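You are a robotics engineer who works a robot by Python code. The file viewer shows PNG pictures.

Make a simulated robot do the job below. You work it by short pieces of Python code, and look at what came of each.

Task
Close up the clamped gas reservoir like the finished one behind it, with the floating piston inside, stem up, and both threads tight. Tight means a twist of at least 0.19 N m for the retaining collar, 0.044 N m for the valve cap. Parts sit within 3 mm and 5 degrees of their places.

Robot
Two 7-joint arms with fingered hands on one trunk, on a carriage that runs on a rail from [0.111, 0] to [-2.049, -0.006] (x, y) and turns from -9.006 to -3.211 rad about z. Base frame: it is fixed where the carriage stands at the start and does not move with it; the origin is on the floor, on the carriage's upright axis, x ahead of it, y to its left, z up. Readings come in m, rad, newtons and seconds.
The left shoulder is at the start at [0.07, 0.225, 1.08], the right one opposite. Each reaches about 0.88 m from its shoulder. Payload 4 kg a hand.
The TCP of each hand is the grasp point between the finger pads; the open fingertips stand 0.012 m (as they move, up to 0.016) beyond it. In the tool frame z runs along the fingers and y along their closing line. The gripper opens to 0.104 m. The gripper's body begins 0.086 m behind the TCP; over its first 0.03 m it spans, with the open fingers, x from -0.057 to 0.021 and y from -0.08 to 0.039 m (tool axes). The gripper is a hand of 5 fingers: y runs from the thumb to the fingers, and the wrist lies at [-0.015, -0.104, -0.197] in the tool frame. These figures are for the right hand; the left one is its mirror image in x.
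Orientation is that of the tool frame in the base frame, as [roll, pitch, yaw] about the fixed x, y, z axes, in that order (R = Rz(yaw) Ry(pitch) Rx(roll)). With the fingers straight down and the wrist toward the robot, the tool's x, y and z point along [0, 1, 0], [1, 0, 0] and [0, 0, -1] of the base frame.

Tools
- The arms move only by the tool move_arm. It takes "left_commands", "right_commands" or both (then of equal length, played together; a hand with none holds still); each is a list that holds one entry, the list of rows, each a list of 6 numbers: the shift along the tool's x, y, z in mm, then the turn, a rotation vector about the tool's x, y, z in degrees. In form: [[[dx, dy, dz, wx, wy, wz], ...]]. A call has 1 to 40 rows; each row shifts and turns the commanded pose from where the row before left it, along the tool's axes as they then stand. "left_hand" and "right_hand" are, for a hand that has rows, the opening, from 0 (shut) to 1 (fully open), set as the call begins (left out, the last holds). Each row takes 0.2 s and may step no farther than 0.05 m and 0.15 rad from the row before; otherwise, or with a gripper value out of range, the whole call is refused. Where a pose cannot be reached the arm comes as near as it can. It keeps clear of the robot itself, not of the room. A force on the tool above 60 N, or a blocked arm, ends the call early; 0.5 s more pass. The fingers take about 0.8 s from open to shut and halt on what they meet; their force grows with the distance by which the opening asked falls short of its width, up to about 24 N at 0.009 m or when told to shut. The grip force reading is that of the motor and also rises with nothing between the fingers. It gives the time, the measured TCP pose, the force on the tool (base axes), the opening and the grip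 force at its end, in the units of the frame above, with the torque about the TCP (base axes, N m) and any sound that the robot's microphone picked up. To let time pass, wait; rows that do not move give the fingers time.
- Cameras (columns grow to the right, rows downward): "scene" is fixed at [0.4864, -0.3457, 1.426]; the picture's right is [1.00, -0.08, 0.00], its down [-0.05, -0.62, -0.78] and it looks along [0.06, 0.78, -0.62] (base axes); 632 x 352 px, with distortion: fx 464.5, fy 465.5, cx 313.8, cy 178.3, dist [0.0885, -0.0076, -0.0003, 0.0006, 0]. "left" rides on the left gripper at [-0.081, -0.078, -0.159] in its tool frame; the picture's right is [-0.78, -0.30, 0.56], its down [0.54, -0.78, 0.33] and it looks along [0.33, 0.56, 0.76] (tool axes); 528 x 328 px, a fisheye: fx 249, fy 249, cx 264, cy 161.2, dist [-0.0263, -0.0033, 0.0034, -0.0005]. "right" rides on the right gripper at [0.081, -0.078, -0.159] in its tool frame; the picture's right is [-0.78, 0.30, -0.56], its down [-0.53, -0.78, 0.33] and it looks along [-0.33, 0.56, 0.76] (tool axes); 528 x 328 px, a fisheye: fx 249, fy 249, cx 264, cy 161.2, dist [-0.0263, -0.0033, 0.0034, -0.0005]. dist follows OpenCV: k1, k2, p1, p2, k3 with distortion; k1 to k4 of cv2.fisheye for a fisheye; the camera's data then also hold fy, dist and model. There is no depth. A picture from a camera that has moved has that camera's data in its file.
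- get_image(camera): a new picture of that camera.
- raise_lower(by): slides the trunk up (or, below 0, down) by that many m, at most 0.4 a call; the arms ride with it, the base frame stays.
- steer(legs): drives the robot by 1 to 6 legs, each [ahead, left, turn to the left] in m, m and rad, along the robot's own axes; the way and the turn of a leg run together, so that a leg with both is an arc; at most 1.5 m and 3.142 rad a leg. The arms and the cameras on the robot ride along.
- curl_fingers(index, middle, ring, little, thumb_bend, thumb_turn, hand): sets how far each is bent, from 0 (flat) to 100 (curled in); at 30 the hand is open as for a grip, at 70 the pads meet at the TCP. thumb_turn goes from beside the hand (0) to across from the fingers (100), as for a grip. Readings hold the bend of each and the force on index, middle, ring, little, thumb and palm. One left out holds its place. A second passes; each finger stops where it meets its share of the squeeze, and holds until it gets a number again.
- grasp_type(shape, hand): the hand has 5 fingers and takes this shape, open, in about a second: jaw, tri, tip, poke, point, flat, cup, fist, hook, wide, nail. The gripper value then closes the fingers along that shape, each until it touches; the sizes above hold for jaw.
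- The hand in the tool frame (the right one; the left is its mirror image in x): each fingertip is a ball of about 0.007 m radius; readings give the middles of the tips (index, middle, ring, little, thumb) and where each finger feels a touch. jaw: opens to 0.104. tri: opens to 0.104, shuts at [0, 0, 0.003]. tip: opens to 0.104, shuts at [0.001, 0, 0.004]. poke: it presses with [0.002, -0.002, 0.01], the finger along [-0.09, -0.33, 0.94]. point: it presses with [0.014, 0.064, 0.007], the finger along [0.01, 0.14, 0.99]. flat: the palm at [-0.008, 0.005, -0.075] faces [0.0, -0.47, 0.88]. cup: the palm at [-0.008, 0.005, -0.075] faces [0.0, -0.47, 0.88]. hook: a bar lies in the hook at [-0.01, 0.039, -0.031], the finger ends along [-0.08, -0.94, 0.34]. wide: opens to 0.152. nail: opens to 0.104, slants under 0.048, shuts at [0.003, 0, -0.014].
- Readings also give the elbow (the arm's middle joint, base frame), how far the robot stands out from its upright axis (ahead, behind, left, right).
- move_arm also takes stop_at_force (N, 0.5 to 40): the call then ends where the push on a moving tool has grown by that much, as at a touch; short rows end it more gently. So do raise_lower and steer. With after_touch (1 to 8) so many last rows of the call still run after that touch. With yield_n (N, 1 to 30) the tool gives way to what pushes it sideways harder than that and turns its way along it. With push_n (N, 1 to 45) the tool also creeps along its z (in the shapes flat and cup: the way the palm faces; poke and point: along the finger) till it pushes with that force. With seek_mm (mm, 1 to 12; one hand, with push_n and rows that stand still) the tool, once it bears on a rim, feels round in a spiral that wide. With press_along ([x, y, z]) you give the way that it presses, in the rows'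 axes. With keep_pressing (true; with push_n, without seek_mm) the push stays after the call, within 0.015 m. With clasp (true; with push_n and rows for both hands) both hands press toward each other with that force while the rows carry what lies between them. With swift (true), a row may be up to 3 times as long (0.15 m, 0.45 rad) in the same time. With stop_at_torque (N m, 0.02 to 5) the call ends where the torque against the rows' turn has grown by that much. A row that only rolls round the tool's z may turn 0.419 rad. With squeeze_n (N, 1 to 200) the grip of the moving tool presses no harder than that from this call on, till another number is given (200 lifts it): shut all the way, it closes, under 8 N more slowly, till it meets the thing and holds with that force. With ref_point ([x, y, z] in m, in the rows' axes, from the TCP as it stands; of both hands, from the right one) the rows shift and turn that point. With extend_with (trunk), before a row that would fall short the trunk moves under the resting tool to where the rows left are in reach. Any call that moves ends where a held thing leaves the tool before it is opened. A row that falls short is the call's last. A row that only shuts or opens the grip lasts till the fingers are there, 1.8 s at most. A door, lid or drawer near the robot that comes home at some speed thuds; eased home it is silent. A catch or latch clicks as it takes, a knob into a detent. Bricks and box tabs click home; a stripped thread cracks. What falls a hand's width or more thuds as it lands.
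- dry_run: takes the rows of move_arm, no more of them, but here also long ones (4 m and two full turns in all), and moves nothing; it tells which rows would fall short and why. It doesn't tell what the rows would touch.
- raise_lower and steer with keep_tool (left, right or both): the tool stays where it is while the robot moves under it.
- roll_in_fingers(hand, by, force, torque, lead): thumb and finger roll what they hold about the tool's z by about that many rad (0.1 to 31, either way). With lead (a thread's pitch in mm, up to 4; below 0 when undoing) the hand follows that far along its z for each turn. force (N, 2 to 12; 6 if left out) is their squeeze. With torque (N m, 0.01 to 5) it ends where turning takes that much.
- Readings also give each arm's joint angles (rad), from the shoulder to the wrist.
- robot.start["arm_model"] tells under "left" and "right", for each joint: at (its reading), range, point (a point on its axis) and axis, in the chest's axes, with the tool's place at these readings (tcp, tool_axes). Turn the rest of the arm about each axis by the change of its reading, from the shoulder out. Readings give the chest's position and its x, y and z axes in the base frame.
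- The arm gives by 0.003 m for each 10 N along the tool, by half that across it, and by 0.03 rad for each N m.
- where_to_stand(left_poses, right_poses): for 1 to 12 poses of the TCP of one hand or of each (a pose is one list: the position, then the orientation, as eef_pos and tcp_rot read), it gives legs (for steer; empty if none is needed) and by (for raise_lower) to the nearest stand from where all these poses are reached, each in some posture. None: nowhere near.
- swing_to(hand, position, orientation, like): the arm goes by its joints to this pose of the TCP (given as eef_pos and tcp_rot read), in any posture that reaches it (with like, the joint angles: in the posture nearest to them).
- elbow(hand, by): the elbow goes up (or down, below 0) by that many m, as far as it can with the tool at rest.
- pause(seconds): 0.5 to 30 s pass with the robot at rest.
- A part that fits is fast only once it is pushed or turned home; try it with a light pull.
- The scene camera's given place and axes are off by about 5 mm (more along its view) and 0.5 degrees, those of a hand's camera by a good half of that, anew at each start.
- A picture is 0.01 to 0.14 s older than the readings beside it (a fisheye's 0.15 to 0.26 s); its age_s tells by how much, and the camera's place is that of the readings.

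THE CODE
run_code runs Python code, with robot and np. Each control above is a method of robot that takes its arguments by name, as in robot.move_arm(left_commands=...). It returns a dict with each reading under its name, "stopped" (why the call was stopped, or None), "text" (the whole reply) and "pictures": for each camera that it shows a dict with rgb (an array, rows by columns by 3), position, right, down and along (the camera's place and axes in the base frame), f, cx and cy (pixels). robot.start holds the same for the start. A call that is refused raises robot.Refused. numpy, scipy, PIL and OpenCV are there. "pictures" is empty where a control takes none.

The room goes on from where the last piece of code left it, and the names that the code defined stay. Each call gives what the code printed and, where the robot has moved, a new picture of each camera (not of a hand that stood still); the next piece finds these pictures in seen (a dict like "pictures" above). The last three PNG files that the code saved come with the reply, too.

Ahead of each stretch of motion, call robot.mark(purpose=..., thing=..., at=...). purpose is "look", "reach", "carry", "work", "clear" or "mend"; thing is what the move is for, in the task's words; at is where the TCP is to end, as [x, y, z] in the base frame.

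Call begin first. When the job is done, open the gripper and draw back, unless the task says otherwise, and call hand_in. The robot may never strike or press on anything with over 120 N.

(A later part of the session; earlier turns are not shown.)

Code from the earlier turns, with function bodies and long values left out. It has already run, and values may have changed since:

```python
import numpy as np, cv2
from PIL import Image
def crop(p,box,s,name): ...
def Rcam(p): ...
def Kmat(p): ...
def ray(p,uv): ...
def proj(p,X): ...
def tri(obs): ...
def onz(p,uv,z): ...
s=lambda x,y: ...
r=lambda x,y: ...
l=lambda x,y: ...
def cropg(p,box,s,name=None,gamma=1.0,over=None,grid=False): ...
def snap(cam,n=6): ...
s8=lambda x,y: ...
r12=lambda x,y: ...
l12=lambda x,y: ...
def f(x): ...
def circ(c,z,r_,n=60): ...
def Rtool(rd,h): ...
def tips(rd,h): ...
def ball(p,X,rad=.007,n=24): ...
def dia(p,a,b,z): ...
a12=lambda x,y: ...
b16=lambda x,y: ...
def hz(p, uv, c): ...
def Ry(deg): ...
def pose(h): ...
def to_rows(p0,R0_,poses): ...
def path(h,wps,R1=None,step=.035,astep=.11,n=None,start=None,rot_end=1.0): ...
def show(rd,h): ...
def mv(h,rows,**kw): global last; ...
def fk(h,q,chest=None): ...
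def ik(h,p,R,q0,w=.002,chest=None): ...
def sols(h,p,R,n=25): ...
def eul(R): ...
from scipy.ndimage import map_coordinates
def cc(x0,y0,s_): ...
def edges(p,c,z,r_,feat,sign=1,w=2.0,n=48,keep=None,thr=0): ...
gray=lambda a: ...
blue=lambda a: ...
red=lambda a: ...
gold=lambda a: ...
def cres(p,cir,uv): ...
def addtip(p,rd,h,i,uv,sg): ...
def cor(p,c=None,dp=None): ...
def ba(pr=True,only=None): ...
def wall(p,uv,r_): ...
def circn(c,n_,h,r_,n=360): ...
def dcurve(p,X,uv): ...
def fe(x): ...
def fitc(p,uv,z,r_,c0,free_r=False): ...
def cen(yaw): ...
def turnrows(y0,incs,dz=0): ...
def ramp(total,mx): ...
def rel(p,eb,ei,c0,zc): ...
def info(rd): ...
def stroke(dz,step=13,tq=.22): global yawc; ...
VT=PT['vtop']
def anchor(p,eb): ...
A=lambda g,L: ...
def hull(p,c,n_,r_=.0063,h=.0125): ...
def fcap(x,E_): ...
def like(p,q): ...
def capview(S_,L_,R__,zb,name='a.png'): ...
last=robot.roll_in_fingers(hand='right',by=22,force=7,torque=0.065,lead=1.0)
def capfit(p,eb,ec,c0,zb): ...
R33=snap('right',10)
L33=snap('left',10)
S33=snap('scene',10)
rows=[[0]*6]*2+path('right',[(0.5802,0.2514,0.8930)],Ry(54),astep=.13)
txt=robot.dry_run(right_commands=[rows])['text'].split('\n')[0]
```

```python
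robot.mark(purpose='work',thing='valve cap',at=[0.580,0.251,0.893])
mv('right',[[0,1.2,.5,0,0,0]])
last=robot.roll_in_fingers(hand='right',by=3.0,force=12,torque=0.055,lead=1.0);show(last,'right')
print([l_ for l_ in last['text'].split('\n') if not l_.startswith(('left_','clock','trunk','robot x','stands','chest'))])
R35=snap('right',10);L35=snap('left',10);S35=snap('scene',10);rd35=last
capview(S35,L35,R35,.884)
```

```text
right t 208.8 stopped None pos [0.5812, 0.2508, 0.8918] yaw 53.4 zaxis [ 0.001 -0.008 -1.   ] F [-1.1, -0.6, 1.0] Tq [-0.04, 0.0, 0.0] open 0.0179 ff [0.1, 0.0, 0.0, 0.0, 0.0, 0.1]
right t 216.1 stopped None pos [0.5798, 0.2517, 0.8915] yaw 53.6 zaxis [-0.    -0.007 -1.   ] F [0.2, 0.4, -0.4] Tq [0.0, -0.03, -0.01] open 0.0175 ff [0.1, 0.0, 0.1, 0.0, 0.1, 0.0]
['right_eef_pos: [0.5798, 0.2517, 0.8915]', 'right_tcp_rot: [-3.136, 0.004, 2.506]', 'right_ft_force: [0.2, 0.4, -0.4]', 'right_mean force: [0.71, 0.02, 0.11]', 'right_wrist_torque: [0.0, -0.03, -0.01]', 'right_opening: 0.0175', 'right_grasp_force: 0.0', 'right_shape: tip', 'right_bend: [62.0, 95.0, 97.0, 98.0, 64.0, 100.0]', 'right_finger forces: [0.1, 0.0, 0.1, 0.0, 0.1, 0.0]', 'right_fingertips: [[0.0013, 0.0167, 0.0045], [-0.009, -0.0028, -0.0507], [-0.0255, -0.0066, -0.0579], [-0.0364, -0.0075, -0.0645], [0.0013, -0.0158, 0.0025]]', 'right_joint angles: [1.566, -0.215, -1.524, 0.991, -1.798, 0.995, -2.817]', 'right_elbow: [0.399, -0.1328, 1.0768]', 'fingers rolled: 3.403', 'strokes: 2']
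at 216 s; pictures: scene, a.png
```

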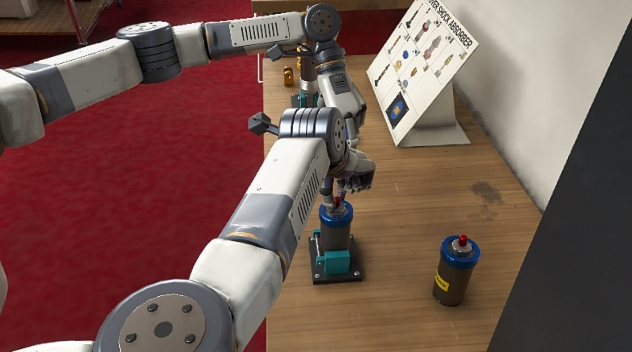

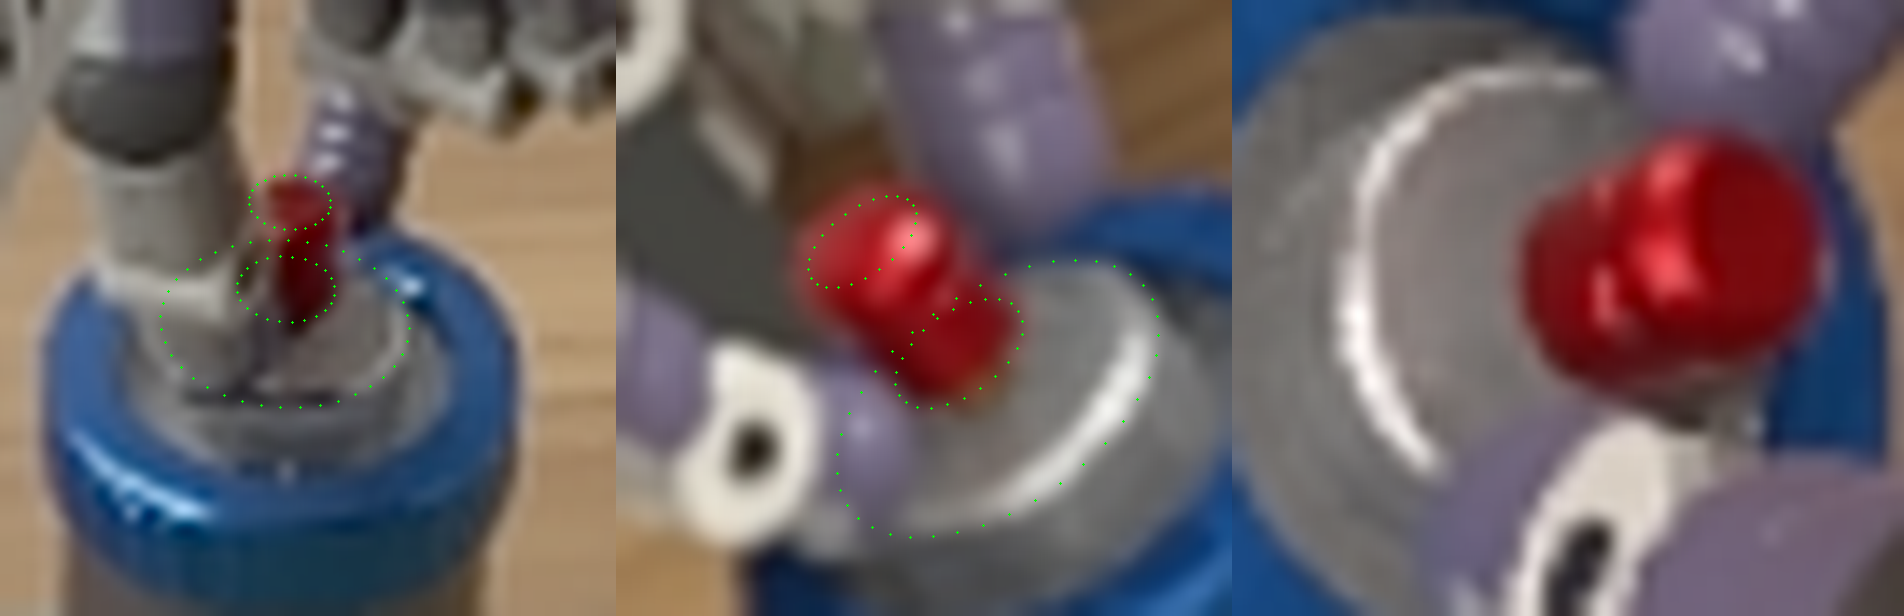

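```python
def prof_edge(im,pt,nr,w=2.5,sign=-1):
    ts=np.arange(-w-.5,w+.51,.05);pr=map_coordinates(im,[pt[1]+ts*nr[1],pt[0]+ts*nr[0]],order=3,mode='nearest')
    gr=sign*(pr[20:]-pr[:-20]);gr=np.clip(gr-.5*gr.max(),0,None)
    return pt+nr*(gr@ts[10:-10])/gr.sum() if gr.sum()>0 else None
def capheight(p,name):
    q=cor(p,dp=0);a=p['rgb'].astype(float);up_=np.array([0,0,1.])
    ctr=proj(q,np.r_[VT[:2],.89]);x0_,y0_=int(ctr[0])-45,max(int(ctr[1])-45,0);sub=a[y0_:y0_+90,x0_:x0_+90];o0=np.array([x0_,y0_])
    # anchor on the collar's outer silhouette and hole (blue), then the cap's far top edge (red)
    bl=sub[...,2]-sub[...,0];rd_=sub[...,0]-.5*(sub[...,1]+sub[...,2])
    m=(rd_>55)&(sub[...,1]<.55*sub[...,0]);ys,xs=np.nonzero(m)
    ax=proj(q,np.r_[VT[:2],.90])-proj(q,np.r_[VT[:2],.89]);sc=np.linalg.norm(ax)/10;ax/=np.linalg.norm(ax)
    cen_=np.array([xs.mean(),ys.mean()]);d=(np.c_[xs,ys]-cen_)@ax
    top=prof_edge(rd_,cen_+ax*d.max(),ax,2.5);bot=prof_edge(rd_,cen_+ax*d.min(),-ax,2.5)
    # collar hole near edge along the same line
    e0=proj(q,circ(VT,.8723,.0212,360))-o0;k=np.argmin((e0-cen_)@ax);hole=prof_edge(bl,e0[k],-ax,3.5,sign=1)
    print(name,'top-hole %.2f mm  bottom-hole %.2f mm'%((top-hole)@ax/sc,(bot-hole)@ax/sc),'px/mm %.2f'%sc)
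for nm in ('R30','R31','R32','R34','R35','L30','L31','L32','L33','L34','L35','S30','S31','S32','S33','S34','S35'):
    try: capheight(globals()[nm],nm)
    except Exception as e: print(nm,e)
```

```text
R30 top-hole 62.79 mm  bottom-hole 33.02 mm px/mm 0.73
R31 top-hole 61.51 mm  bottom-hole 31.82 mm px/mm 0.74
R32 top-hole 60.55 mm  bottom-hole 31.17 mm px/mm 0.74
R34 top-hole 60.15 mm  bottom-hole 30.81 mm px/mm 0.74
R35 top-hole 60.29 mm  bottom-hole 31.04 mm px/mm 0.75
L30 top-hole 46.34 mm  bottom-hole 25.77 mm px/mm 0.75
L31 top-hole 45.28 mm  bottom-hole 23.61 mm px/mm 0.75
L32 top-hole 44.18 mm  bottom-hole 22.71 mm px/mm 0.75
L33 top-hole 42.92 mm  bottom-hole 23.09 mm px/mm 0.75
L34 top-hole 44.75 mm  bottom-hole 22.94 mm px/mm 0.75
L35 top-hole 44.87 mm  bottom-hole 23.10 mm px/mm 0.75
S30 top-hole 51.16 mm  bottom-hole 41.61 mm px/mm 0.44
S31 top-hole 49.12 mm  bottom-hole 39.35 mm px/mm 0.44
S32 top-hole 46.92 mm  bottom-hole 38.83 mm px/mm 0.44
S33 top-hole 48.88 mm  bottom-hole 33.00 mm px/mm 0.44
S34 top-hole 46.95 mm  bottom-hole 37.38 mm px/mm 0.44
S35 top-hole 48.07 mm  bottom-hole 38.34 mm px/mm 0.44
at 216 s; pictures: none, as the robot has not moved
```

```python
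last=robot.roll_in_fingers(hand='right',by=9.0,force=10,torque=0.055,lead=0.8);show(last,'right')
print([l_ for l_ in last['text'].split('\n') if not l_.startswith(('left_','clock','trunk','robot x','stands','chest'))])
R36=snap('right',10);L36=snap('left',10);S36=snap('scene',10);rd36=last
capview(S36,L36,R36,.884)
for nm in ('R36','L36','S36'): capheight(globals()[nm],nm)
```

```text
right t 235.0 stopped None pos [0.5805, 0.2508, 0.8904] yaw 53.6 zaxis [-0.    -0.007 -1.   ] F [0.2, 0.1, 0.2] Tq [-0.01, 0.04, -0.02] open 0.0194 ff [0.0, 0.0, 0.0, 0.1, 0.0, 0.0]
['right_eef_pos: [0.5805, 0.2508, 0.8904]', 'right_tcp_rot: [-3.136, 0.004, 2.506]', 'right_ft_force: [0.2, 0.1, 0.2]', 'right_mean force: [0.06, 0.14, 0.24]', 'right_wrist_torque: [-0.01, 0.04, -0.02]', 'right_opening: 0.0194', 'right_grasp_force: 0.0', 'right_shape: tip', 'right_bend: [64.0, 95.0, 97.0, 98.0, 64.0, 100.0]', 'right_finger forces: [0.0, 0.0, 0.0, 0.1, 0.0, 0.0]', 'right_fingertips: [[0.0045, 0.0146, 0.0043], [-0.0083, -0.0014, -0.0508], [-0.0255, -0.0066, -0.0579], [-0.0365, -0.0065, -0.0641], [-0.0015, -0.0149, 0.0037]]', 'right_joint angles: [1.564, -0.216, -1.524, 0.99, -1.798, 0.993, -2.817]', 'right_elbow: [0.3969, -0.1309, 1.0786]', 'fingers rolled: 8.988', 'strokes: 8']
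R36 top-hole 59.41 mm  bottom-hole 30.28 mm px/mm 0.76
L36 top-hole 44.60 mm  bottom-hole 22.86 mm px/mm 0.75
S36 top-hole 47.83 mm  bottom-hole 38.74 mm px/mm 0.44
at 235 s; pictures: scene, a.png
```

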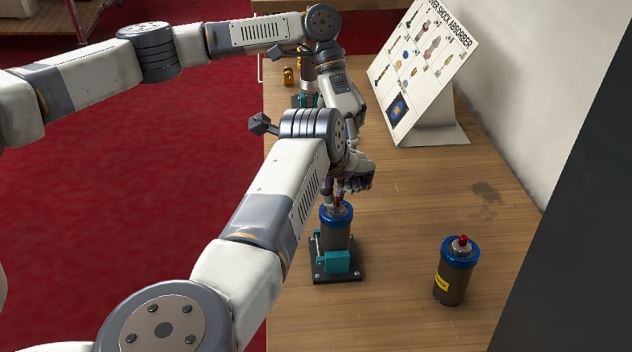

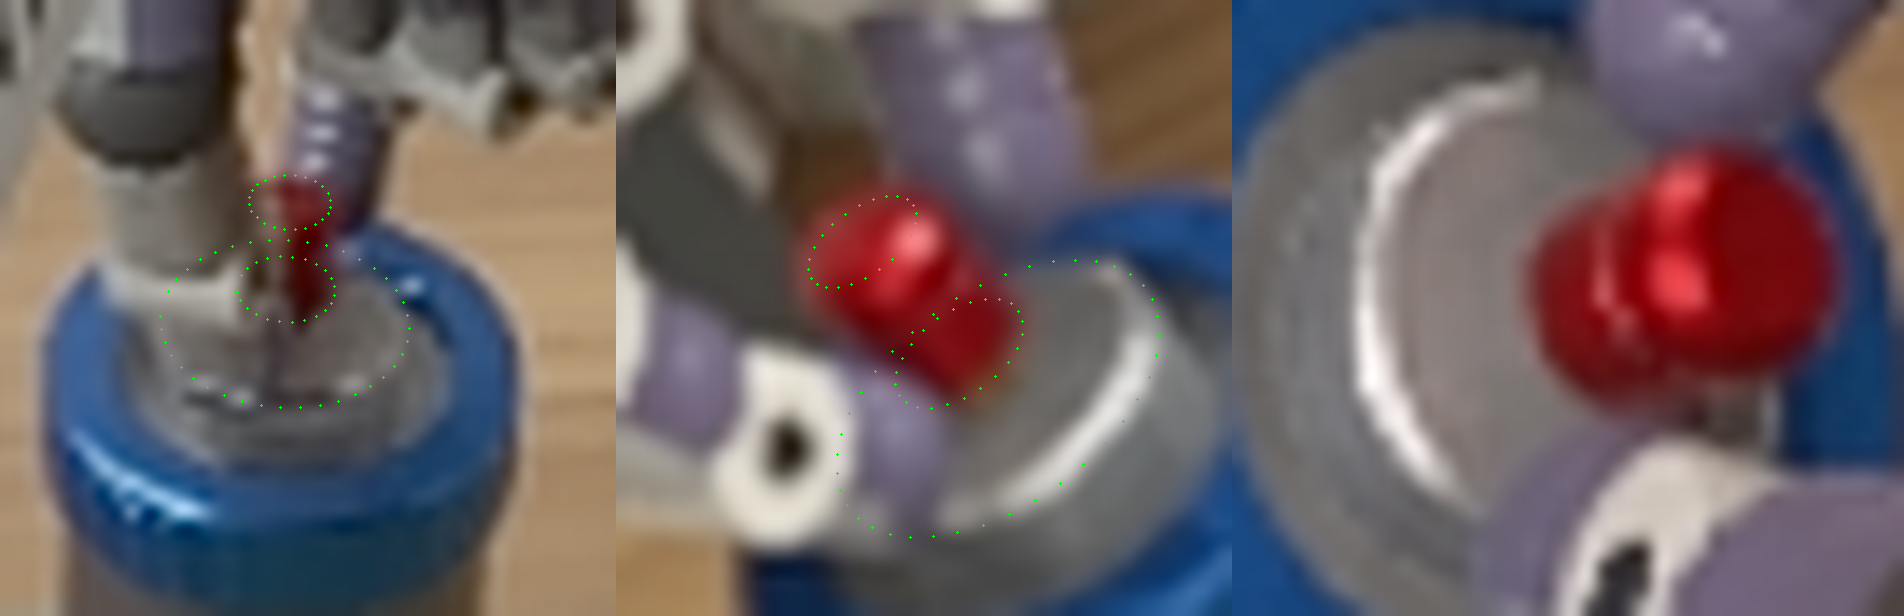

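```python
def topview(p,z,half=.033,n=440,anch=True):
    q=cor(p,dp=0);xs=np.linspace(-half,half,n);X,Y=np.meshgrid(xs,xs[::-1])
    uv=proj(q,np.c_[VT[0]+X.ravel(),VT[1]+Y.ravel(),np.full(X.size,z)])
    return cv2.remap(p['rgb'],uv[:,0].reshape(n,n).astype(np.float32),uv[:,1].reshape(n,n).astype(np.float32),cv2.INTER_CUBIC)
def enh(im,lo=70,hi=170):
    g_=im[...,1].astype(float);return np.clip((g_-lo)/(hi-lo)*255,0,255).astype(np.uint8)
rows_=[]
for L in (('R25','R28','R30','R31'),('R32','R34','R35','R36')):
    rows_.append(np.hstack([enh(topview(globals()[k],.8785,.024),70,190 if k=='R25' else 150) for k in L]))
Image.fromarray(np.vstack(rows_)).save('a.png')
rows_=[]
for L in (('L25','L28','L30','L31'),('L32','L34','L35','L36')):
    rows_.append(np.hstack([enh(topview(globals()[k],.8785,.024),70,190) for k in L]))
Image.fromarray(np.vstack(rows_)).save('b.png')
rows_=[]
for L in (('S26','S28','S30','S31'),('S32','S34','S35','S36')):
    rows_.append(np.hstack([cropg(globals()[k],(316,190,358,232),11,None,.8) for k in L]))
Image.fromarray(np.vstack(rows_)).save('c.png')
```

```text
at 235 s; pictures: a.png, b.png, c.png
```

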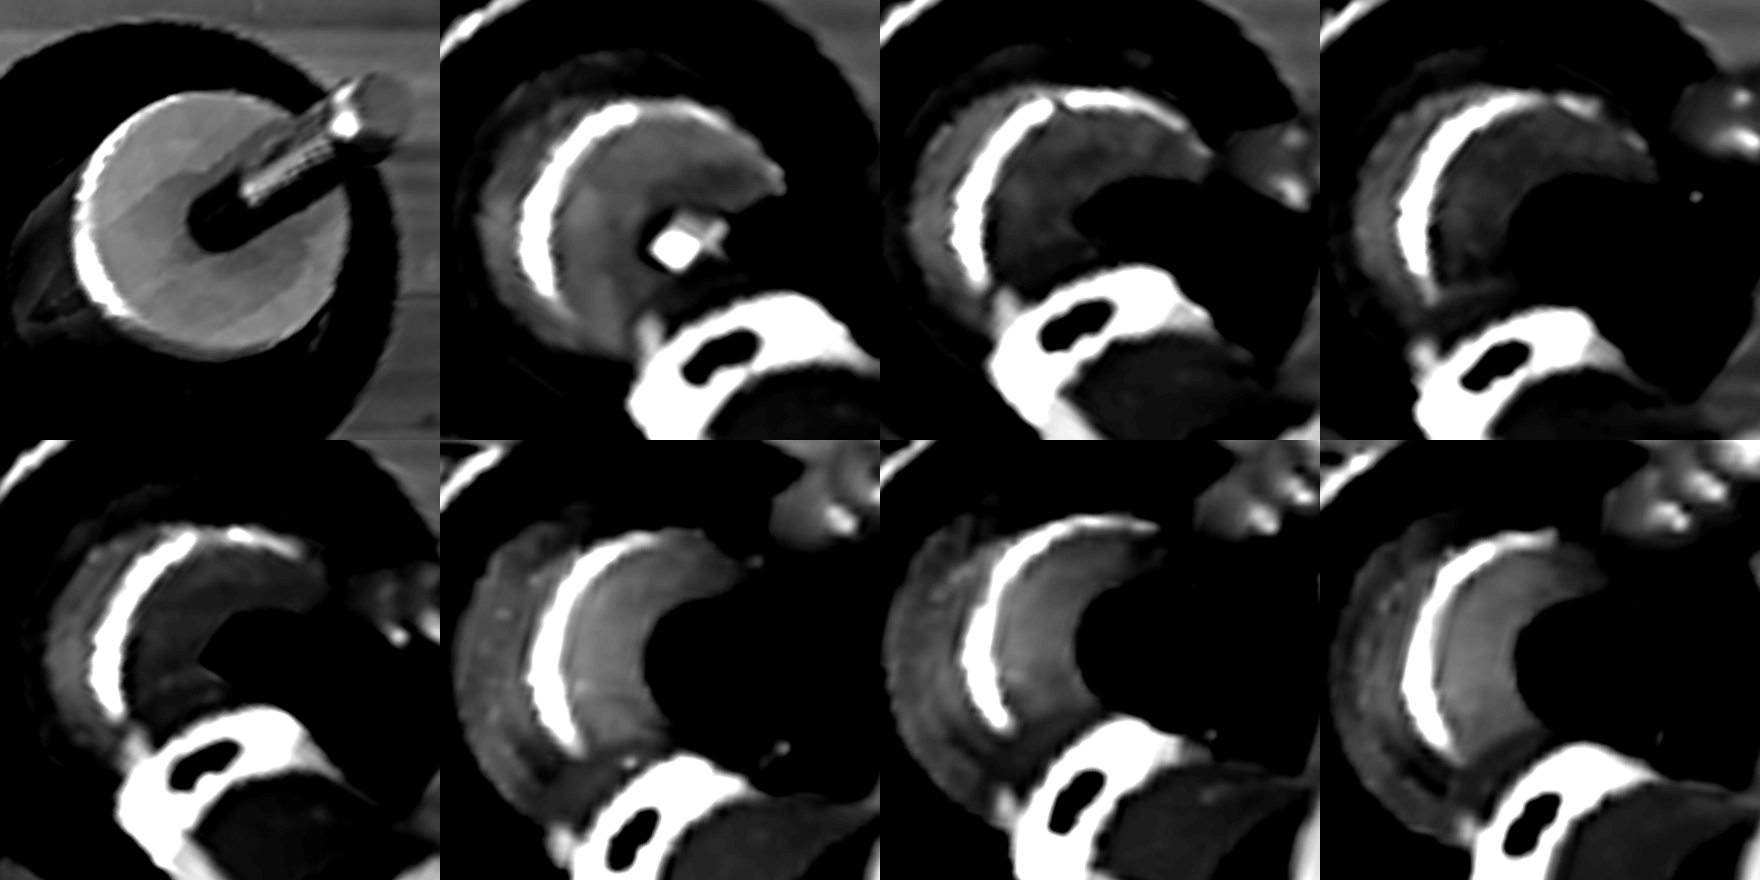

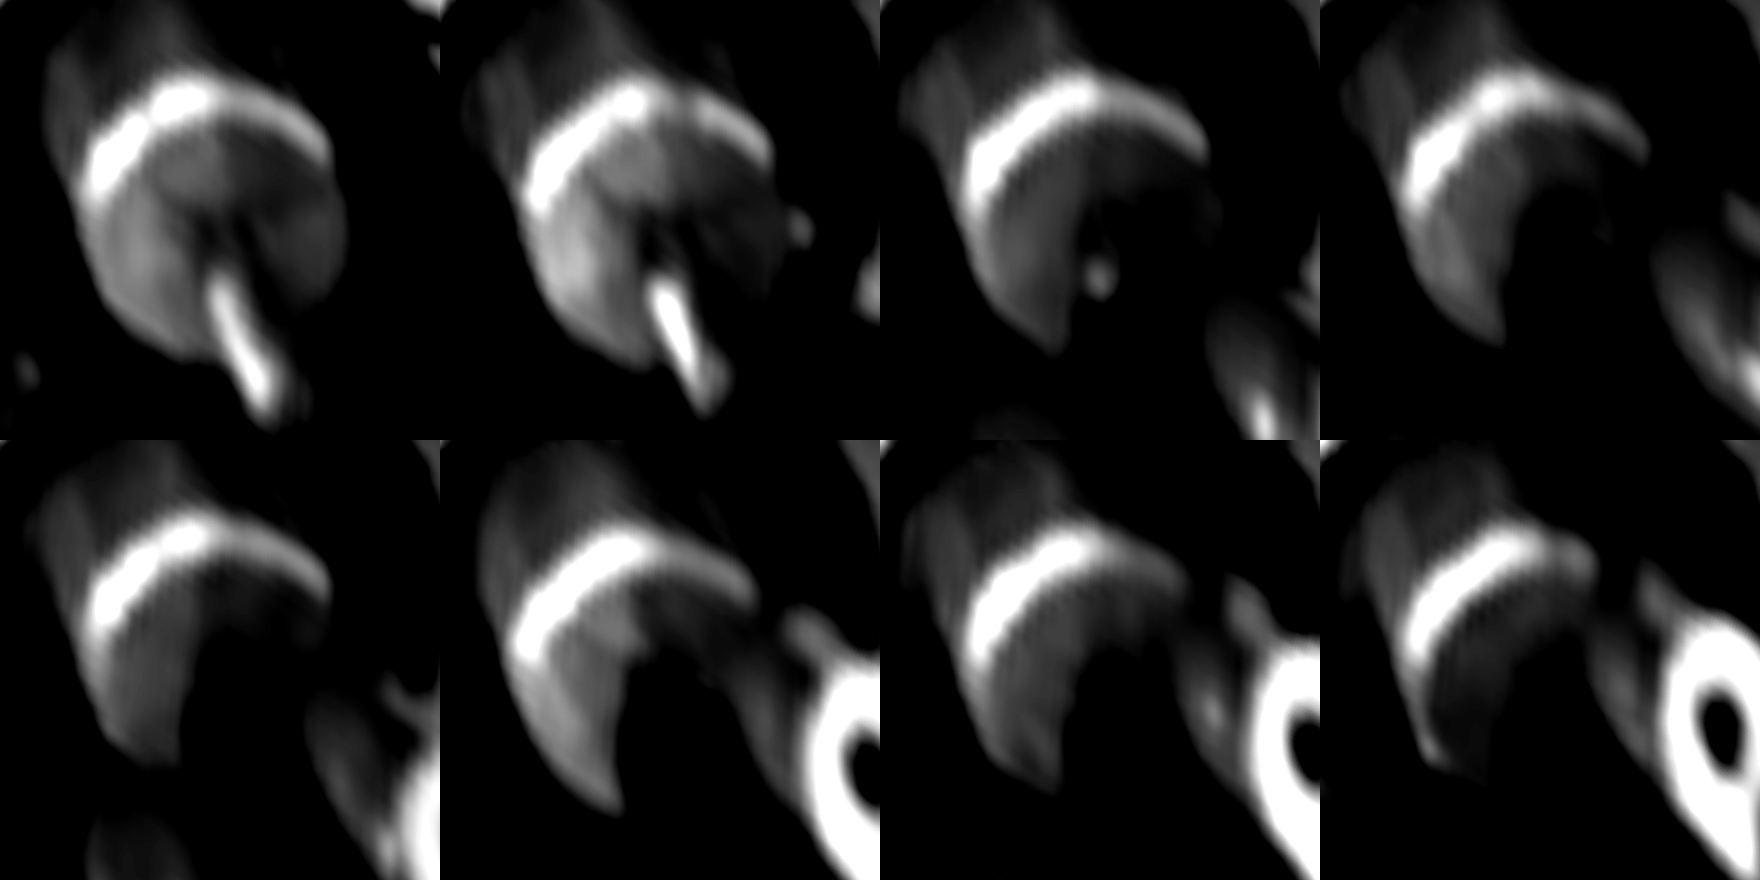

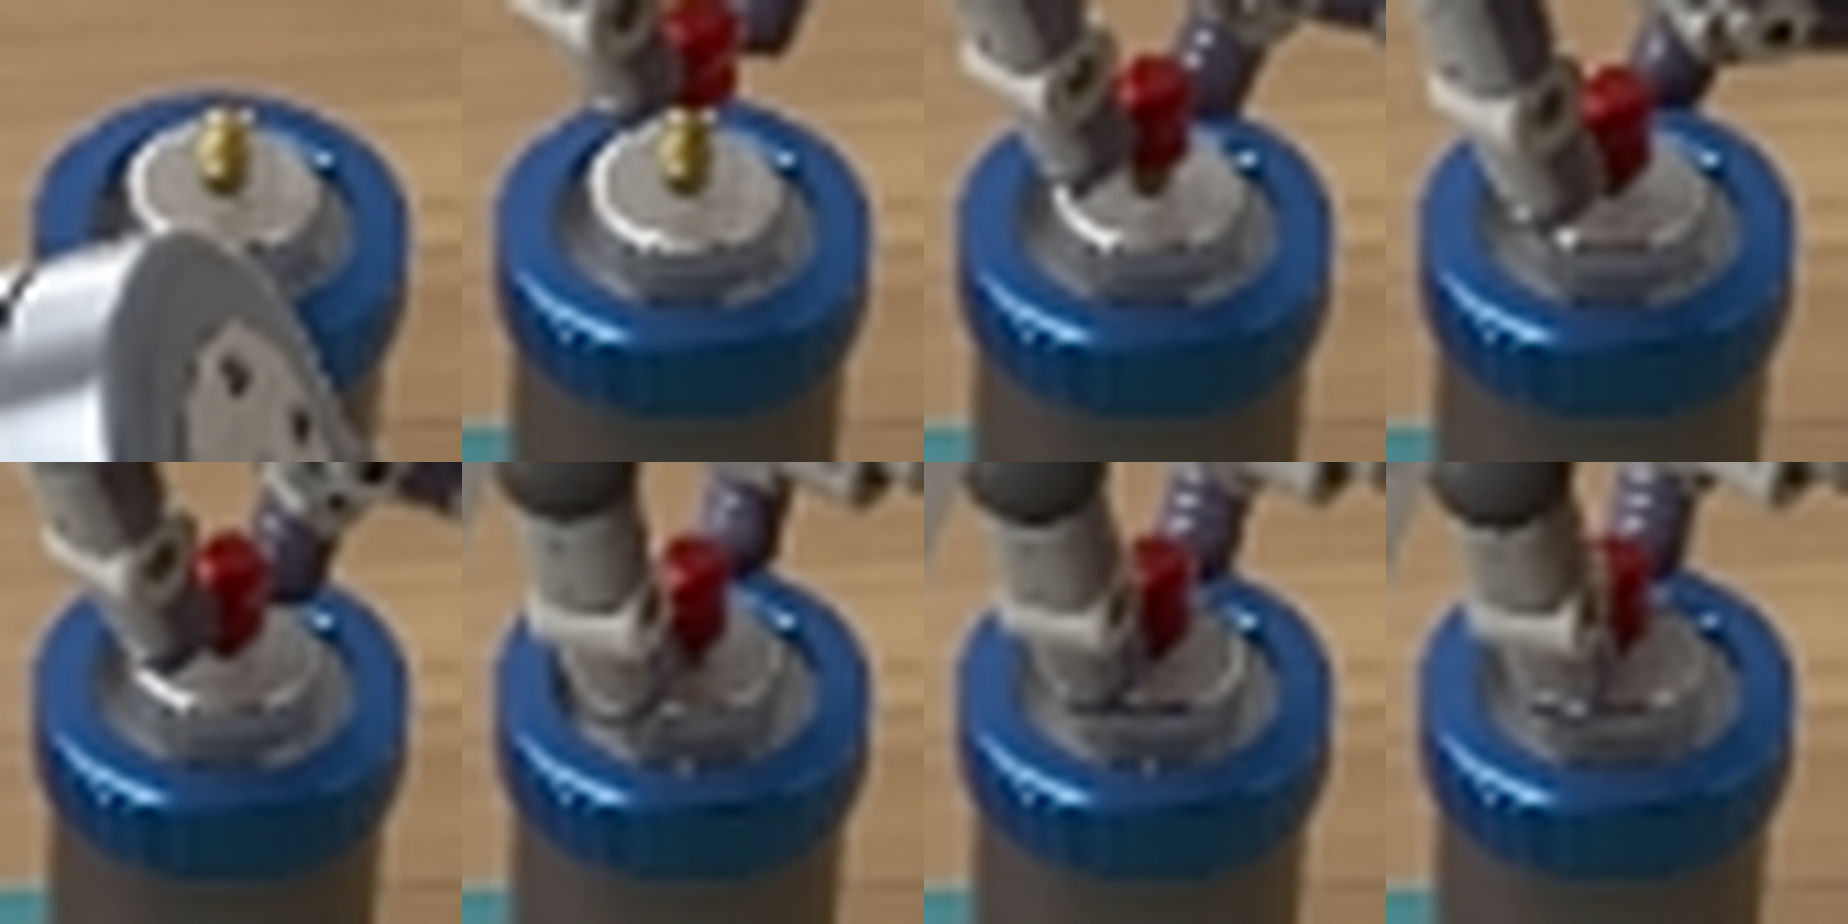

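```python
for k in sorted([k for k in globals() if k.startswith('rd') and k[2:].isdigit()],key=lambda k:int(k[2:])):
    t=globals()[k]['text'];print(k,globals()[k]['clock'],[l_ for l_ in t.split('\n') if 'heard' in l_ or 'stopped' in l_], 'Tz',globals()[k]['right_wrist_torque'])
print([k for k in last.keys()])
ims=[]
for k in ('L28','L32','L33','L34','L35','L36'):
    ims.append(cropg(globals()[k],(256,24,316,84),10,None,.7))
Image.fromarray(np.vstack([np.hstack(ims[:3]),np.hstack(ims[3:])])).save('a.png')
```

```text
rd2 7.6 [] Tz [-0.01, -0.02, 0.0]
rd3 9.8 [] Tz [0.0, -0.01, 0.04]
rd4 11.9 [] Tz [0.03, 0.03, 0.02]
rd5 12.8 ['stopped in row 3 (left hand): the held thing left the tool; the commanded pose is now the measured one'] Tz [0.0, -0.01, 0.02]
rd6 16.2 [] Tz [0.01, 0.01, -0.01]
rd9 23.2 [] Tz [-0.01, -0.04, -0.01]
rd10 32.2 [] Tz [-0.01, 0.0, 0.01]
rd11 35.9 [] Tz [0.03, -0.04, -0.04]
rd12 38.7 ['heard: snap', "stopped in row 10 (left hand): the force on the tool changed by as much as was asked; the commanded pose now lies on the row's line, as far along as the tool got"] Tz [0.0, 0.05, 0.01]
rd13 43.9 [] Tz [0.0, -0.02, -0.01]
rd14 48.3 [] Tz [0.02, 0.03, 0.0]
rd15 51.8 [] Tz [0.01, 0.01, 0.01]
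rd16 53.9 ["stopped in row 8 (left hand): the force on the tool changed by as much as was asked; the commanded pose now lies on the row's line, as far along as the tool got"] Tz [0.03, -0.02, 0.0]
rd17 58.1 [] Tz [0.0, 0.0, 0.01]
rd25 131.3 [] Tz [-0.01, -0.01, 0.01]
rd26 135.0 ["stopped in row 14 (right hand): the force on the tool changed by as much as was asked; the commanded pose now lies on the row's line, as far along as the tool got"] Tz [0.0, 0.02, -0.01]
rd27 136.7 [] Tz [-0.02, -0.02, 0.0]
rd28 139.9 [] Tz [0.0, 0.0, 0.01]
rd29 140.6 [] Tz [-0.01, -0.03, 0.0]
rd30 143.2 ["stopped in row 10 (right hand): the force on the tool changed by as much as was asked; the commanded pose now lies on the row's line, as far along as the tool got"] Tz [0.03, -0.01, -0.01]
rd31 173.3 [] Tz [-0.02, -0.01, 0.01]
rd32 199.8 ['stopped: the wrist has no room to roll'] Tz [0.0, -0.05, 0.0]
rd33 204.9 ['heard: pop'] Tz [0.02, -0.03, 0.02]
rd34 208.5 [] Tz [0.08, -0.01, -0.04]
rd35 216.1 [] Tz [0.0, -0.03, -0.01]
rd36 235.0 [] Tz [-0.01, 0.04, -0.02]
['stopped', 'text', 'clock', 'left_eef_pos', 'left_tcp_rot', 'left_ft_force', 'left_mean force', 'left_wrist_torque', 'left_opening', 'left_grasp_force', 'left_shape', 'left_bend', 'left_finger forces', 'left_fingertips', 'left_joint angles', 'left_elbow', 'right_eef_pos', 'right_tcp_rot', 'right_ft_force', 'right_mean force', 'right_wrist_torque', 'right_opening', 'right_grasp_force', 'right_shape', 'right_bend', 'right_finger forces', 'right_fingertips', 'right_joint angles', 'right_elbow', 'trunk travel left (down, up)', 'robot x, y, heading', 'stands out', 'chest position', 'chest axes', 'fingers rolled', 'strokes', 'pictures']
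at 235 s; pictures: a.png
```

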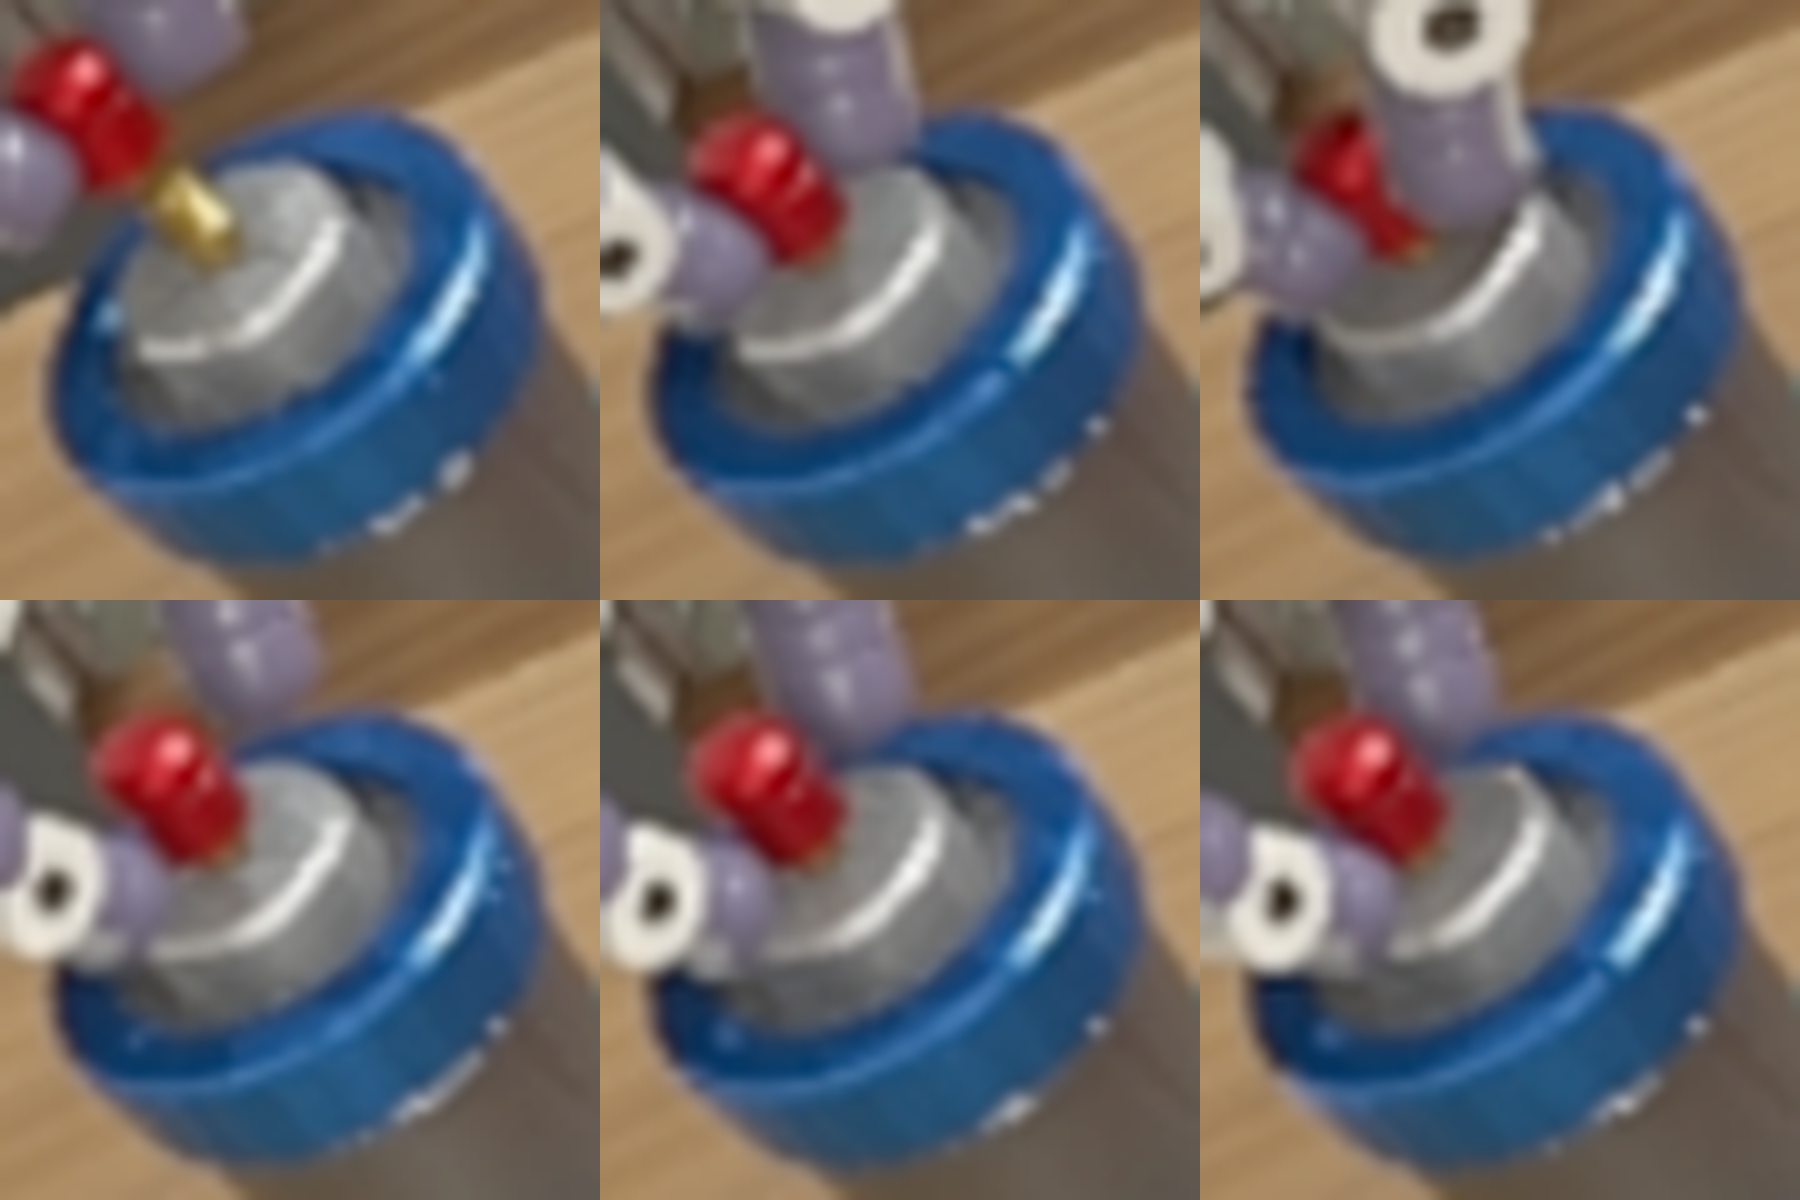

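```python
def heard(rd): print('   heard:',[l_ for l_ in rd['text'].split('\n') if 'heard' in l_],'meanF',rd.get('right_mean force'),'tips',[rd['right_fingertips'][i] for i in(0,4)],'touch',rd.get('right_touch'))
robot.mark(purpose='mend',thing='end cap with the valve',at=[0.580,0.251,0.890])
mv('right',[[0]*6],right_hand=0.0,squeeze_n=8);heard(last)
mv('right',[[0]*6]*7,push_n=6);heard(last)
R37=snap('right',8);L37=snap('left',8);S37=snap('scene',8);rd37=last
capview(S37,L37,R37,.884)
```

```text
right t 235.9 stopped None pos [0.5806, 0.2508, 0.8903] yaw 53.6 zaxis [-0.    -0.007 -1.   ] F [0.1, -0.1, 0.2] Tq [0.03, -0.03, 0.0] open 0.0107 ff [6.3, 0.1, 0.0, 0.0, 6.3, 0.0]
   heard: [] meanF [0.12, 0.26, 0.22] tips [[0.0008, 0.0117, 0.0038], [-0.0001, -0.0111, 0.0028]] touch [[0.0011, 0.0064, 0.0037], None, None, None, [0.0003, -0.0064, 0.0026]]
right t 237.5 stopped None pos [0.5813, 0.2509, 0.8913] yaw 53.7 zaxis [ 0.004 -0.003 -1.   ] F [-0.3, -1.1, 5.4] Tq [0.05, -0.04, -0.02] open 0.0091 ff [10.4, 0.0, 0.0, 0.0, 7.7, 0.0]
   heard: ['heard: snap'] meanF [0.69, -0.21, 5.15] tips [[0.0008, 0.0117, 0.0038], [-0.0001, -0.0111, 0.0028]] touch [[0.0022, 0.0089, 0.0062], None, None, None, [0.0004, -0.0052, 0.0025]]
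at 238 s; pictures: scene, right, a.png
```

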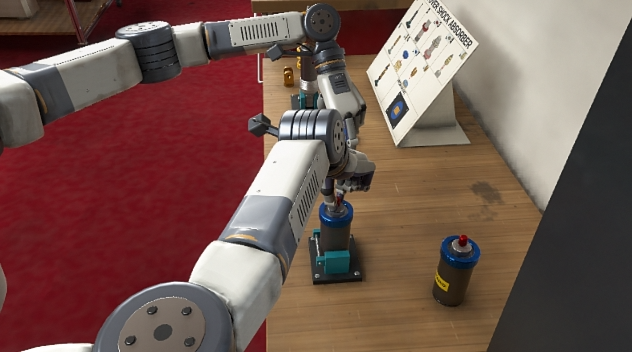

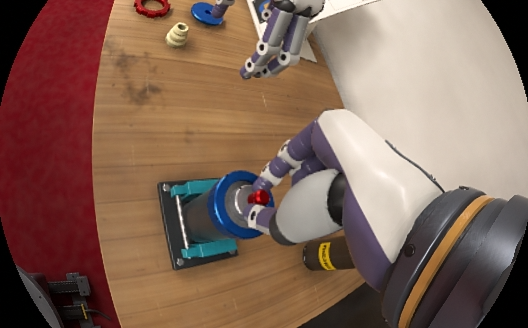

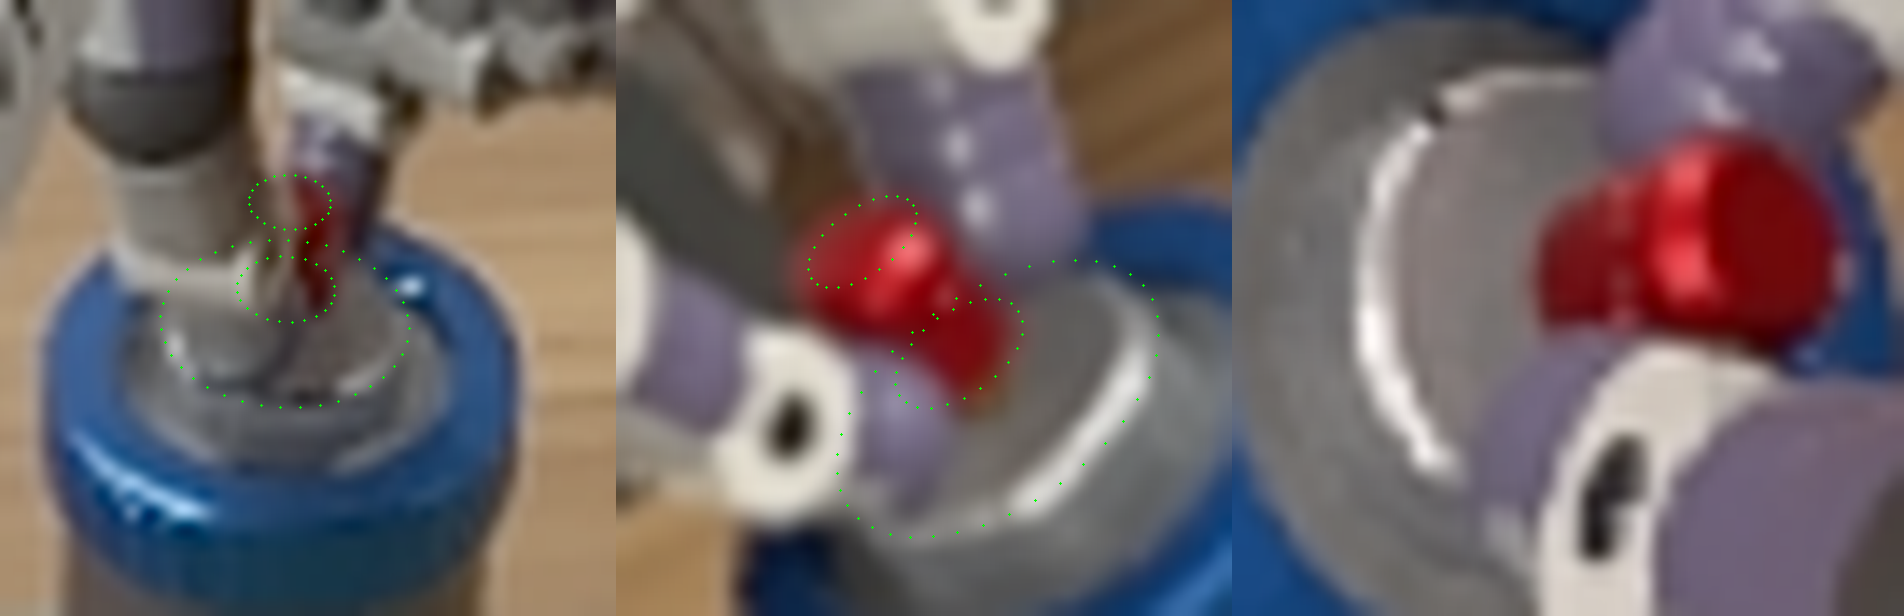

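```python
mv('right',[[0,0,-1.2,0,0,0],[0]*6,[0,0,-2.3,0,0,0]],right_hand=0.16);heard(last)
robot.mark(purpose='work',thing='valve cap',at=[0.580,0.251,0.893])
last=robot.roll_in_fingers(hand='right',by=4.0,force=10,torque=0.055,lead=0.8);show(last,'right')
print([l_ for l_ in last['text'].split('\n') if not l_.startswith(('left_','clock','trunk','robot x','stands','chest'))])
R38=snap('right',10);L38=snap('left',10);S38=snap('scene',10);rd38=last
capview(S38,L38,R38,.884)
```

```text
right t 238.6 stopped None pos [0.5811, 0.2511, 0.8898] yaw 53.6 zaxis [-0.    -0.005 -1.   ] F [-0.2, -0.4, -0.1] Tq [-0.01, 0.0, -0.02] open 0.017 ff [0.1, 0.0, 0.1, 0.1, 0.0, 0.0]
   heard: [] meanF None tips [[0.0008, 0.0157, 0.0041], [-0.0002, -0.0146, 0.0028]] touch None
right t 252.1 stopped the wrist has no room to roll pos [0.5816, 0.2487, 0.8907] yaw 53.6 zaxis [ 0.001 -0.004 -1.   ] F [0.0, 0.1, -0.3] Tq [0.02, -0.02, -0.04] open 0.0118 ff [8.4, 0.0, 0.0, 0.0, 7.6, 0.1]
['right_eef_pos: [0.5816, 0.2487, 0.8907]', 'right_tcp_rot: [-3.139, 0.003, 2.507]', 'right_ft_force: [0.0, 0.1, -0.3]', 'right_mean force: [0.29, 0.16, 0.09]', 'right_wrist_torque: [0.02, -0.02, -0.04]', 'right_opening: 0.0118', 'right_grasp_force: 9.0', 'right_shape: tip', 'right_bend: [66.0, 100.0, 100.0, 100.0, 66.0, 100.0]', 'right_finger forces: [8.4, 0.0, 0.0, 0.0, 7.6, 0.1]', 'right_fingertips: [[0.0003, 0.0115, 0.0046], [-0.0078, -0.0017, -0.059], [-0.025, -0.0049, -0.0651], [-0.0369, -0.0065, -0.0701], [0.0009, -0.0109, 0.0023]]', 'right_touch: [[0.0015, 0.0084, 0.0048], -, -, -, [0.0007, -0.0055, 0.0017]]', 'right_joint angles: [1.564, -0.215, -1.525, 0.993, -1.798, 0.991, -2.815]', 'right_elbow: [0.3988, -0.1331, 1.0754]', 'fingers rolled: 0.995', 'strokes: 2', 'stopped: the wrist has no room to roll']
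at 252 s; pictures: scene, a.png
```

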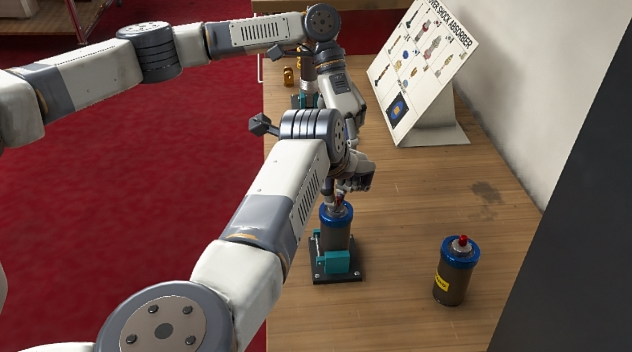

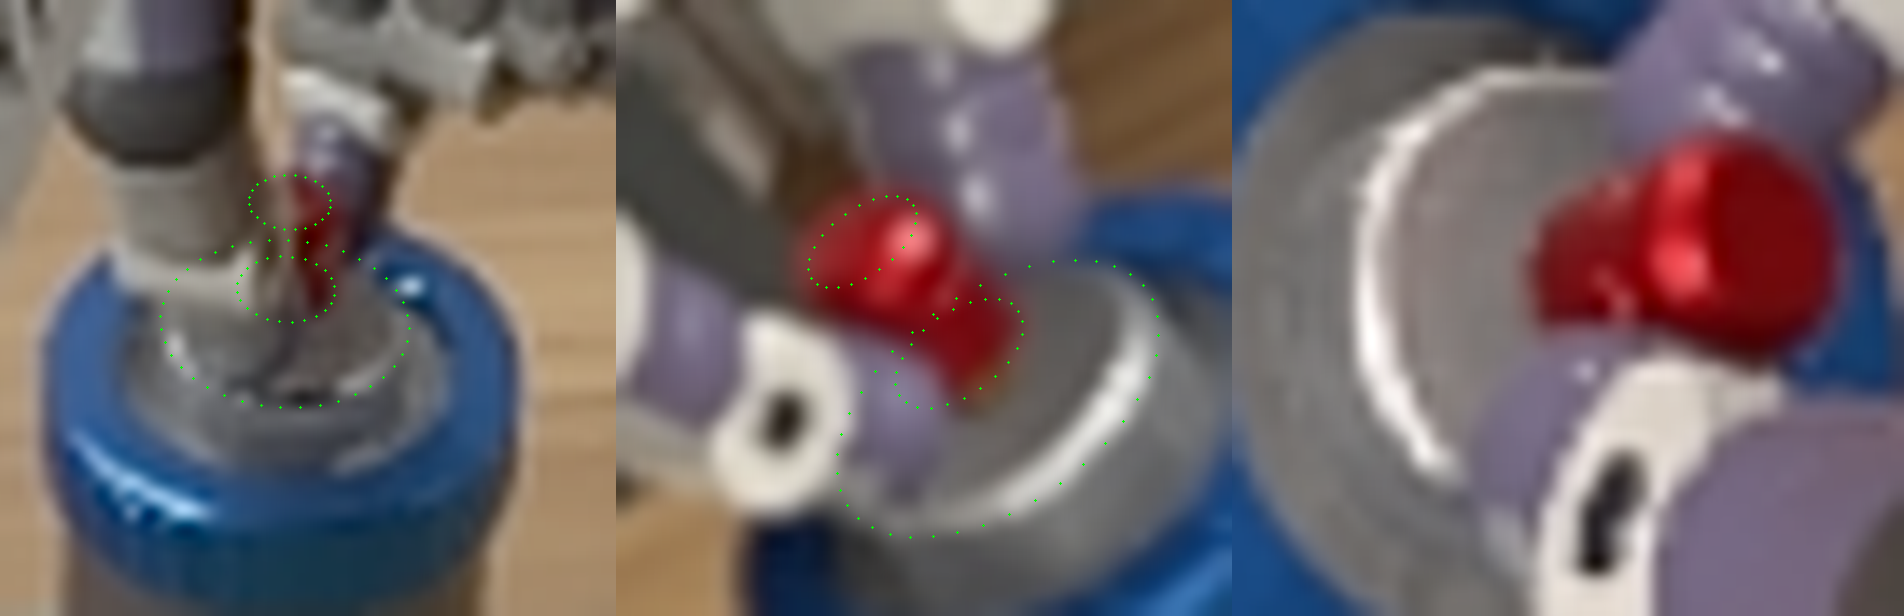

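```python
mv('right',[[0]*6,[.3,.3,-1.5,0,0,0],[.2,.2,-1.7,0,0,0],[0]*6],right_hand=0.17);heard(last)
mv('right',[[0]*6],right_hand=0.0,squeeze_n=12);heard(last)
R39=snap('right',8);L39=snap('left',8);S39=snap('scene',8);rd39=last
capview(S39,L39,R39,.884)
```

```text
right t 253.9 stopped None pos [0.5808, 0.2512, 0.8933] yaw 53.6 zaxis [ 0.001 -0.004 -1.   ] F [0.0, 0.8, -0.3] Tq [-0.01, -0.01, 0.0] open 0.0202 ff [0.0, 0.0, 0.0, 0.1, 0.0, 0.0]
   heard: [] meanF None tips [[0.0006, 0.0159, 0.004], [0.0005, -0.0162, 0.002]] touch None
right t 254.8 stopped None pos [0.5811, 0.2513, 0.8929] yaw 53.6 zaxis [-0.    -0.005 -1.   ] F [0.0, 0.8, 0.6] Tq [0.02, 0.02, -0.01] open 0.011 ff [7.2, 0.0, 0.0, 0.1, 6.5, 0.1]
   heard: [] meanF [0.15, 0.02, -0.02] tips [[0.0012, 0.0117, 0.0043], [-0.0007, -0.0119, 0.0024]] touch [[0.0018, 0.006, 0.004], None, None, None, [0.0007, -0.0067, 0.0025]]
at 255 s; pictures: scene, right, a.png
```

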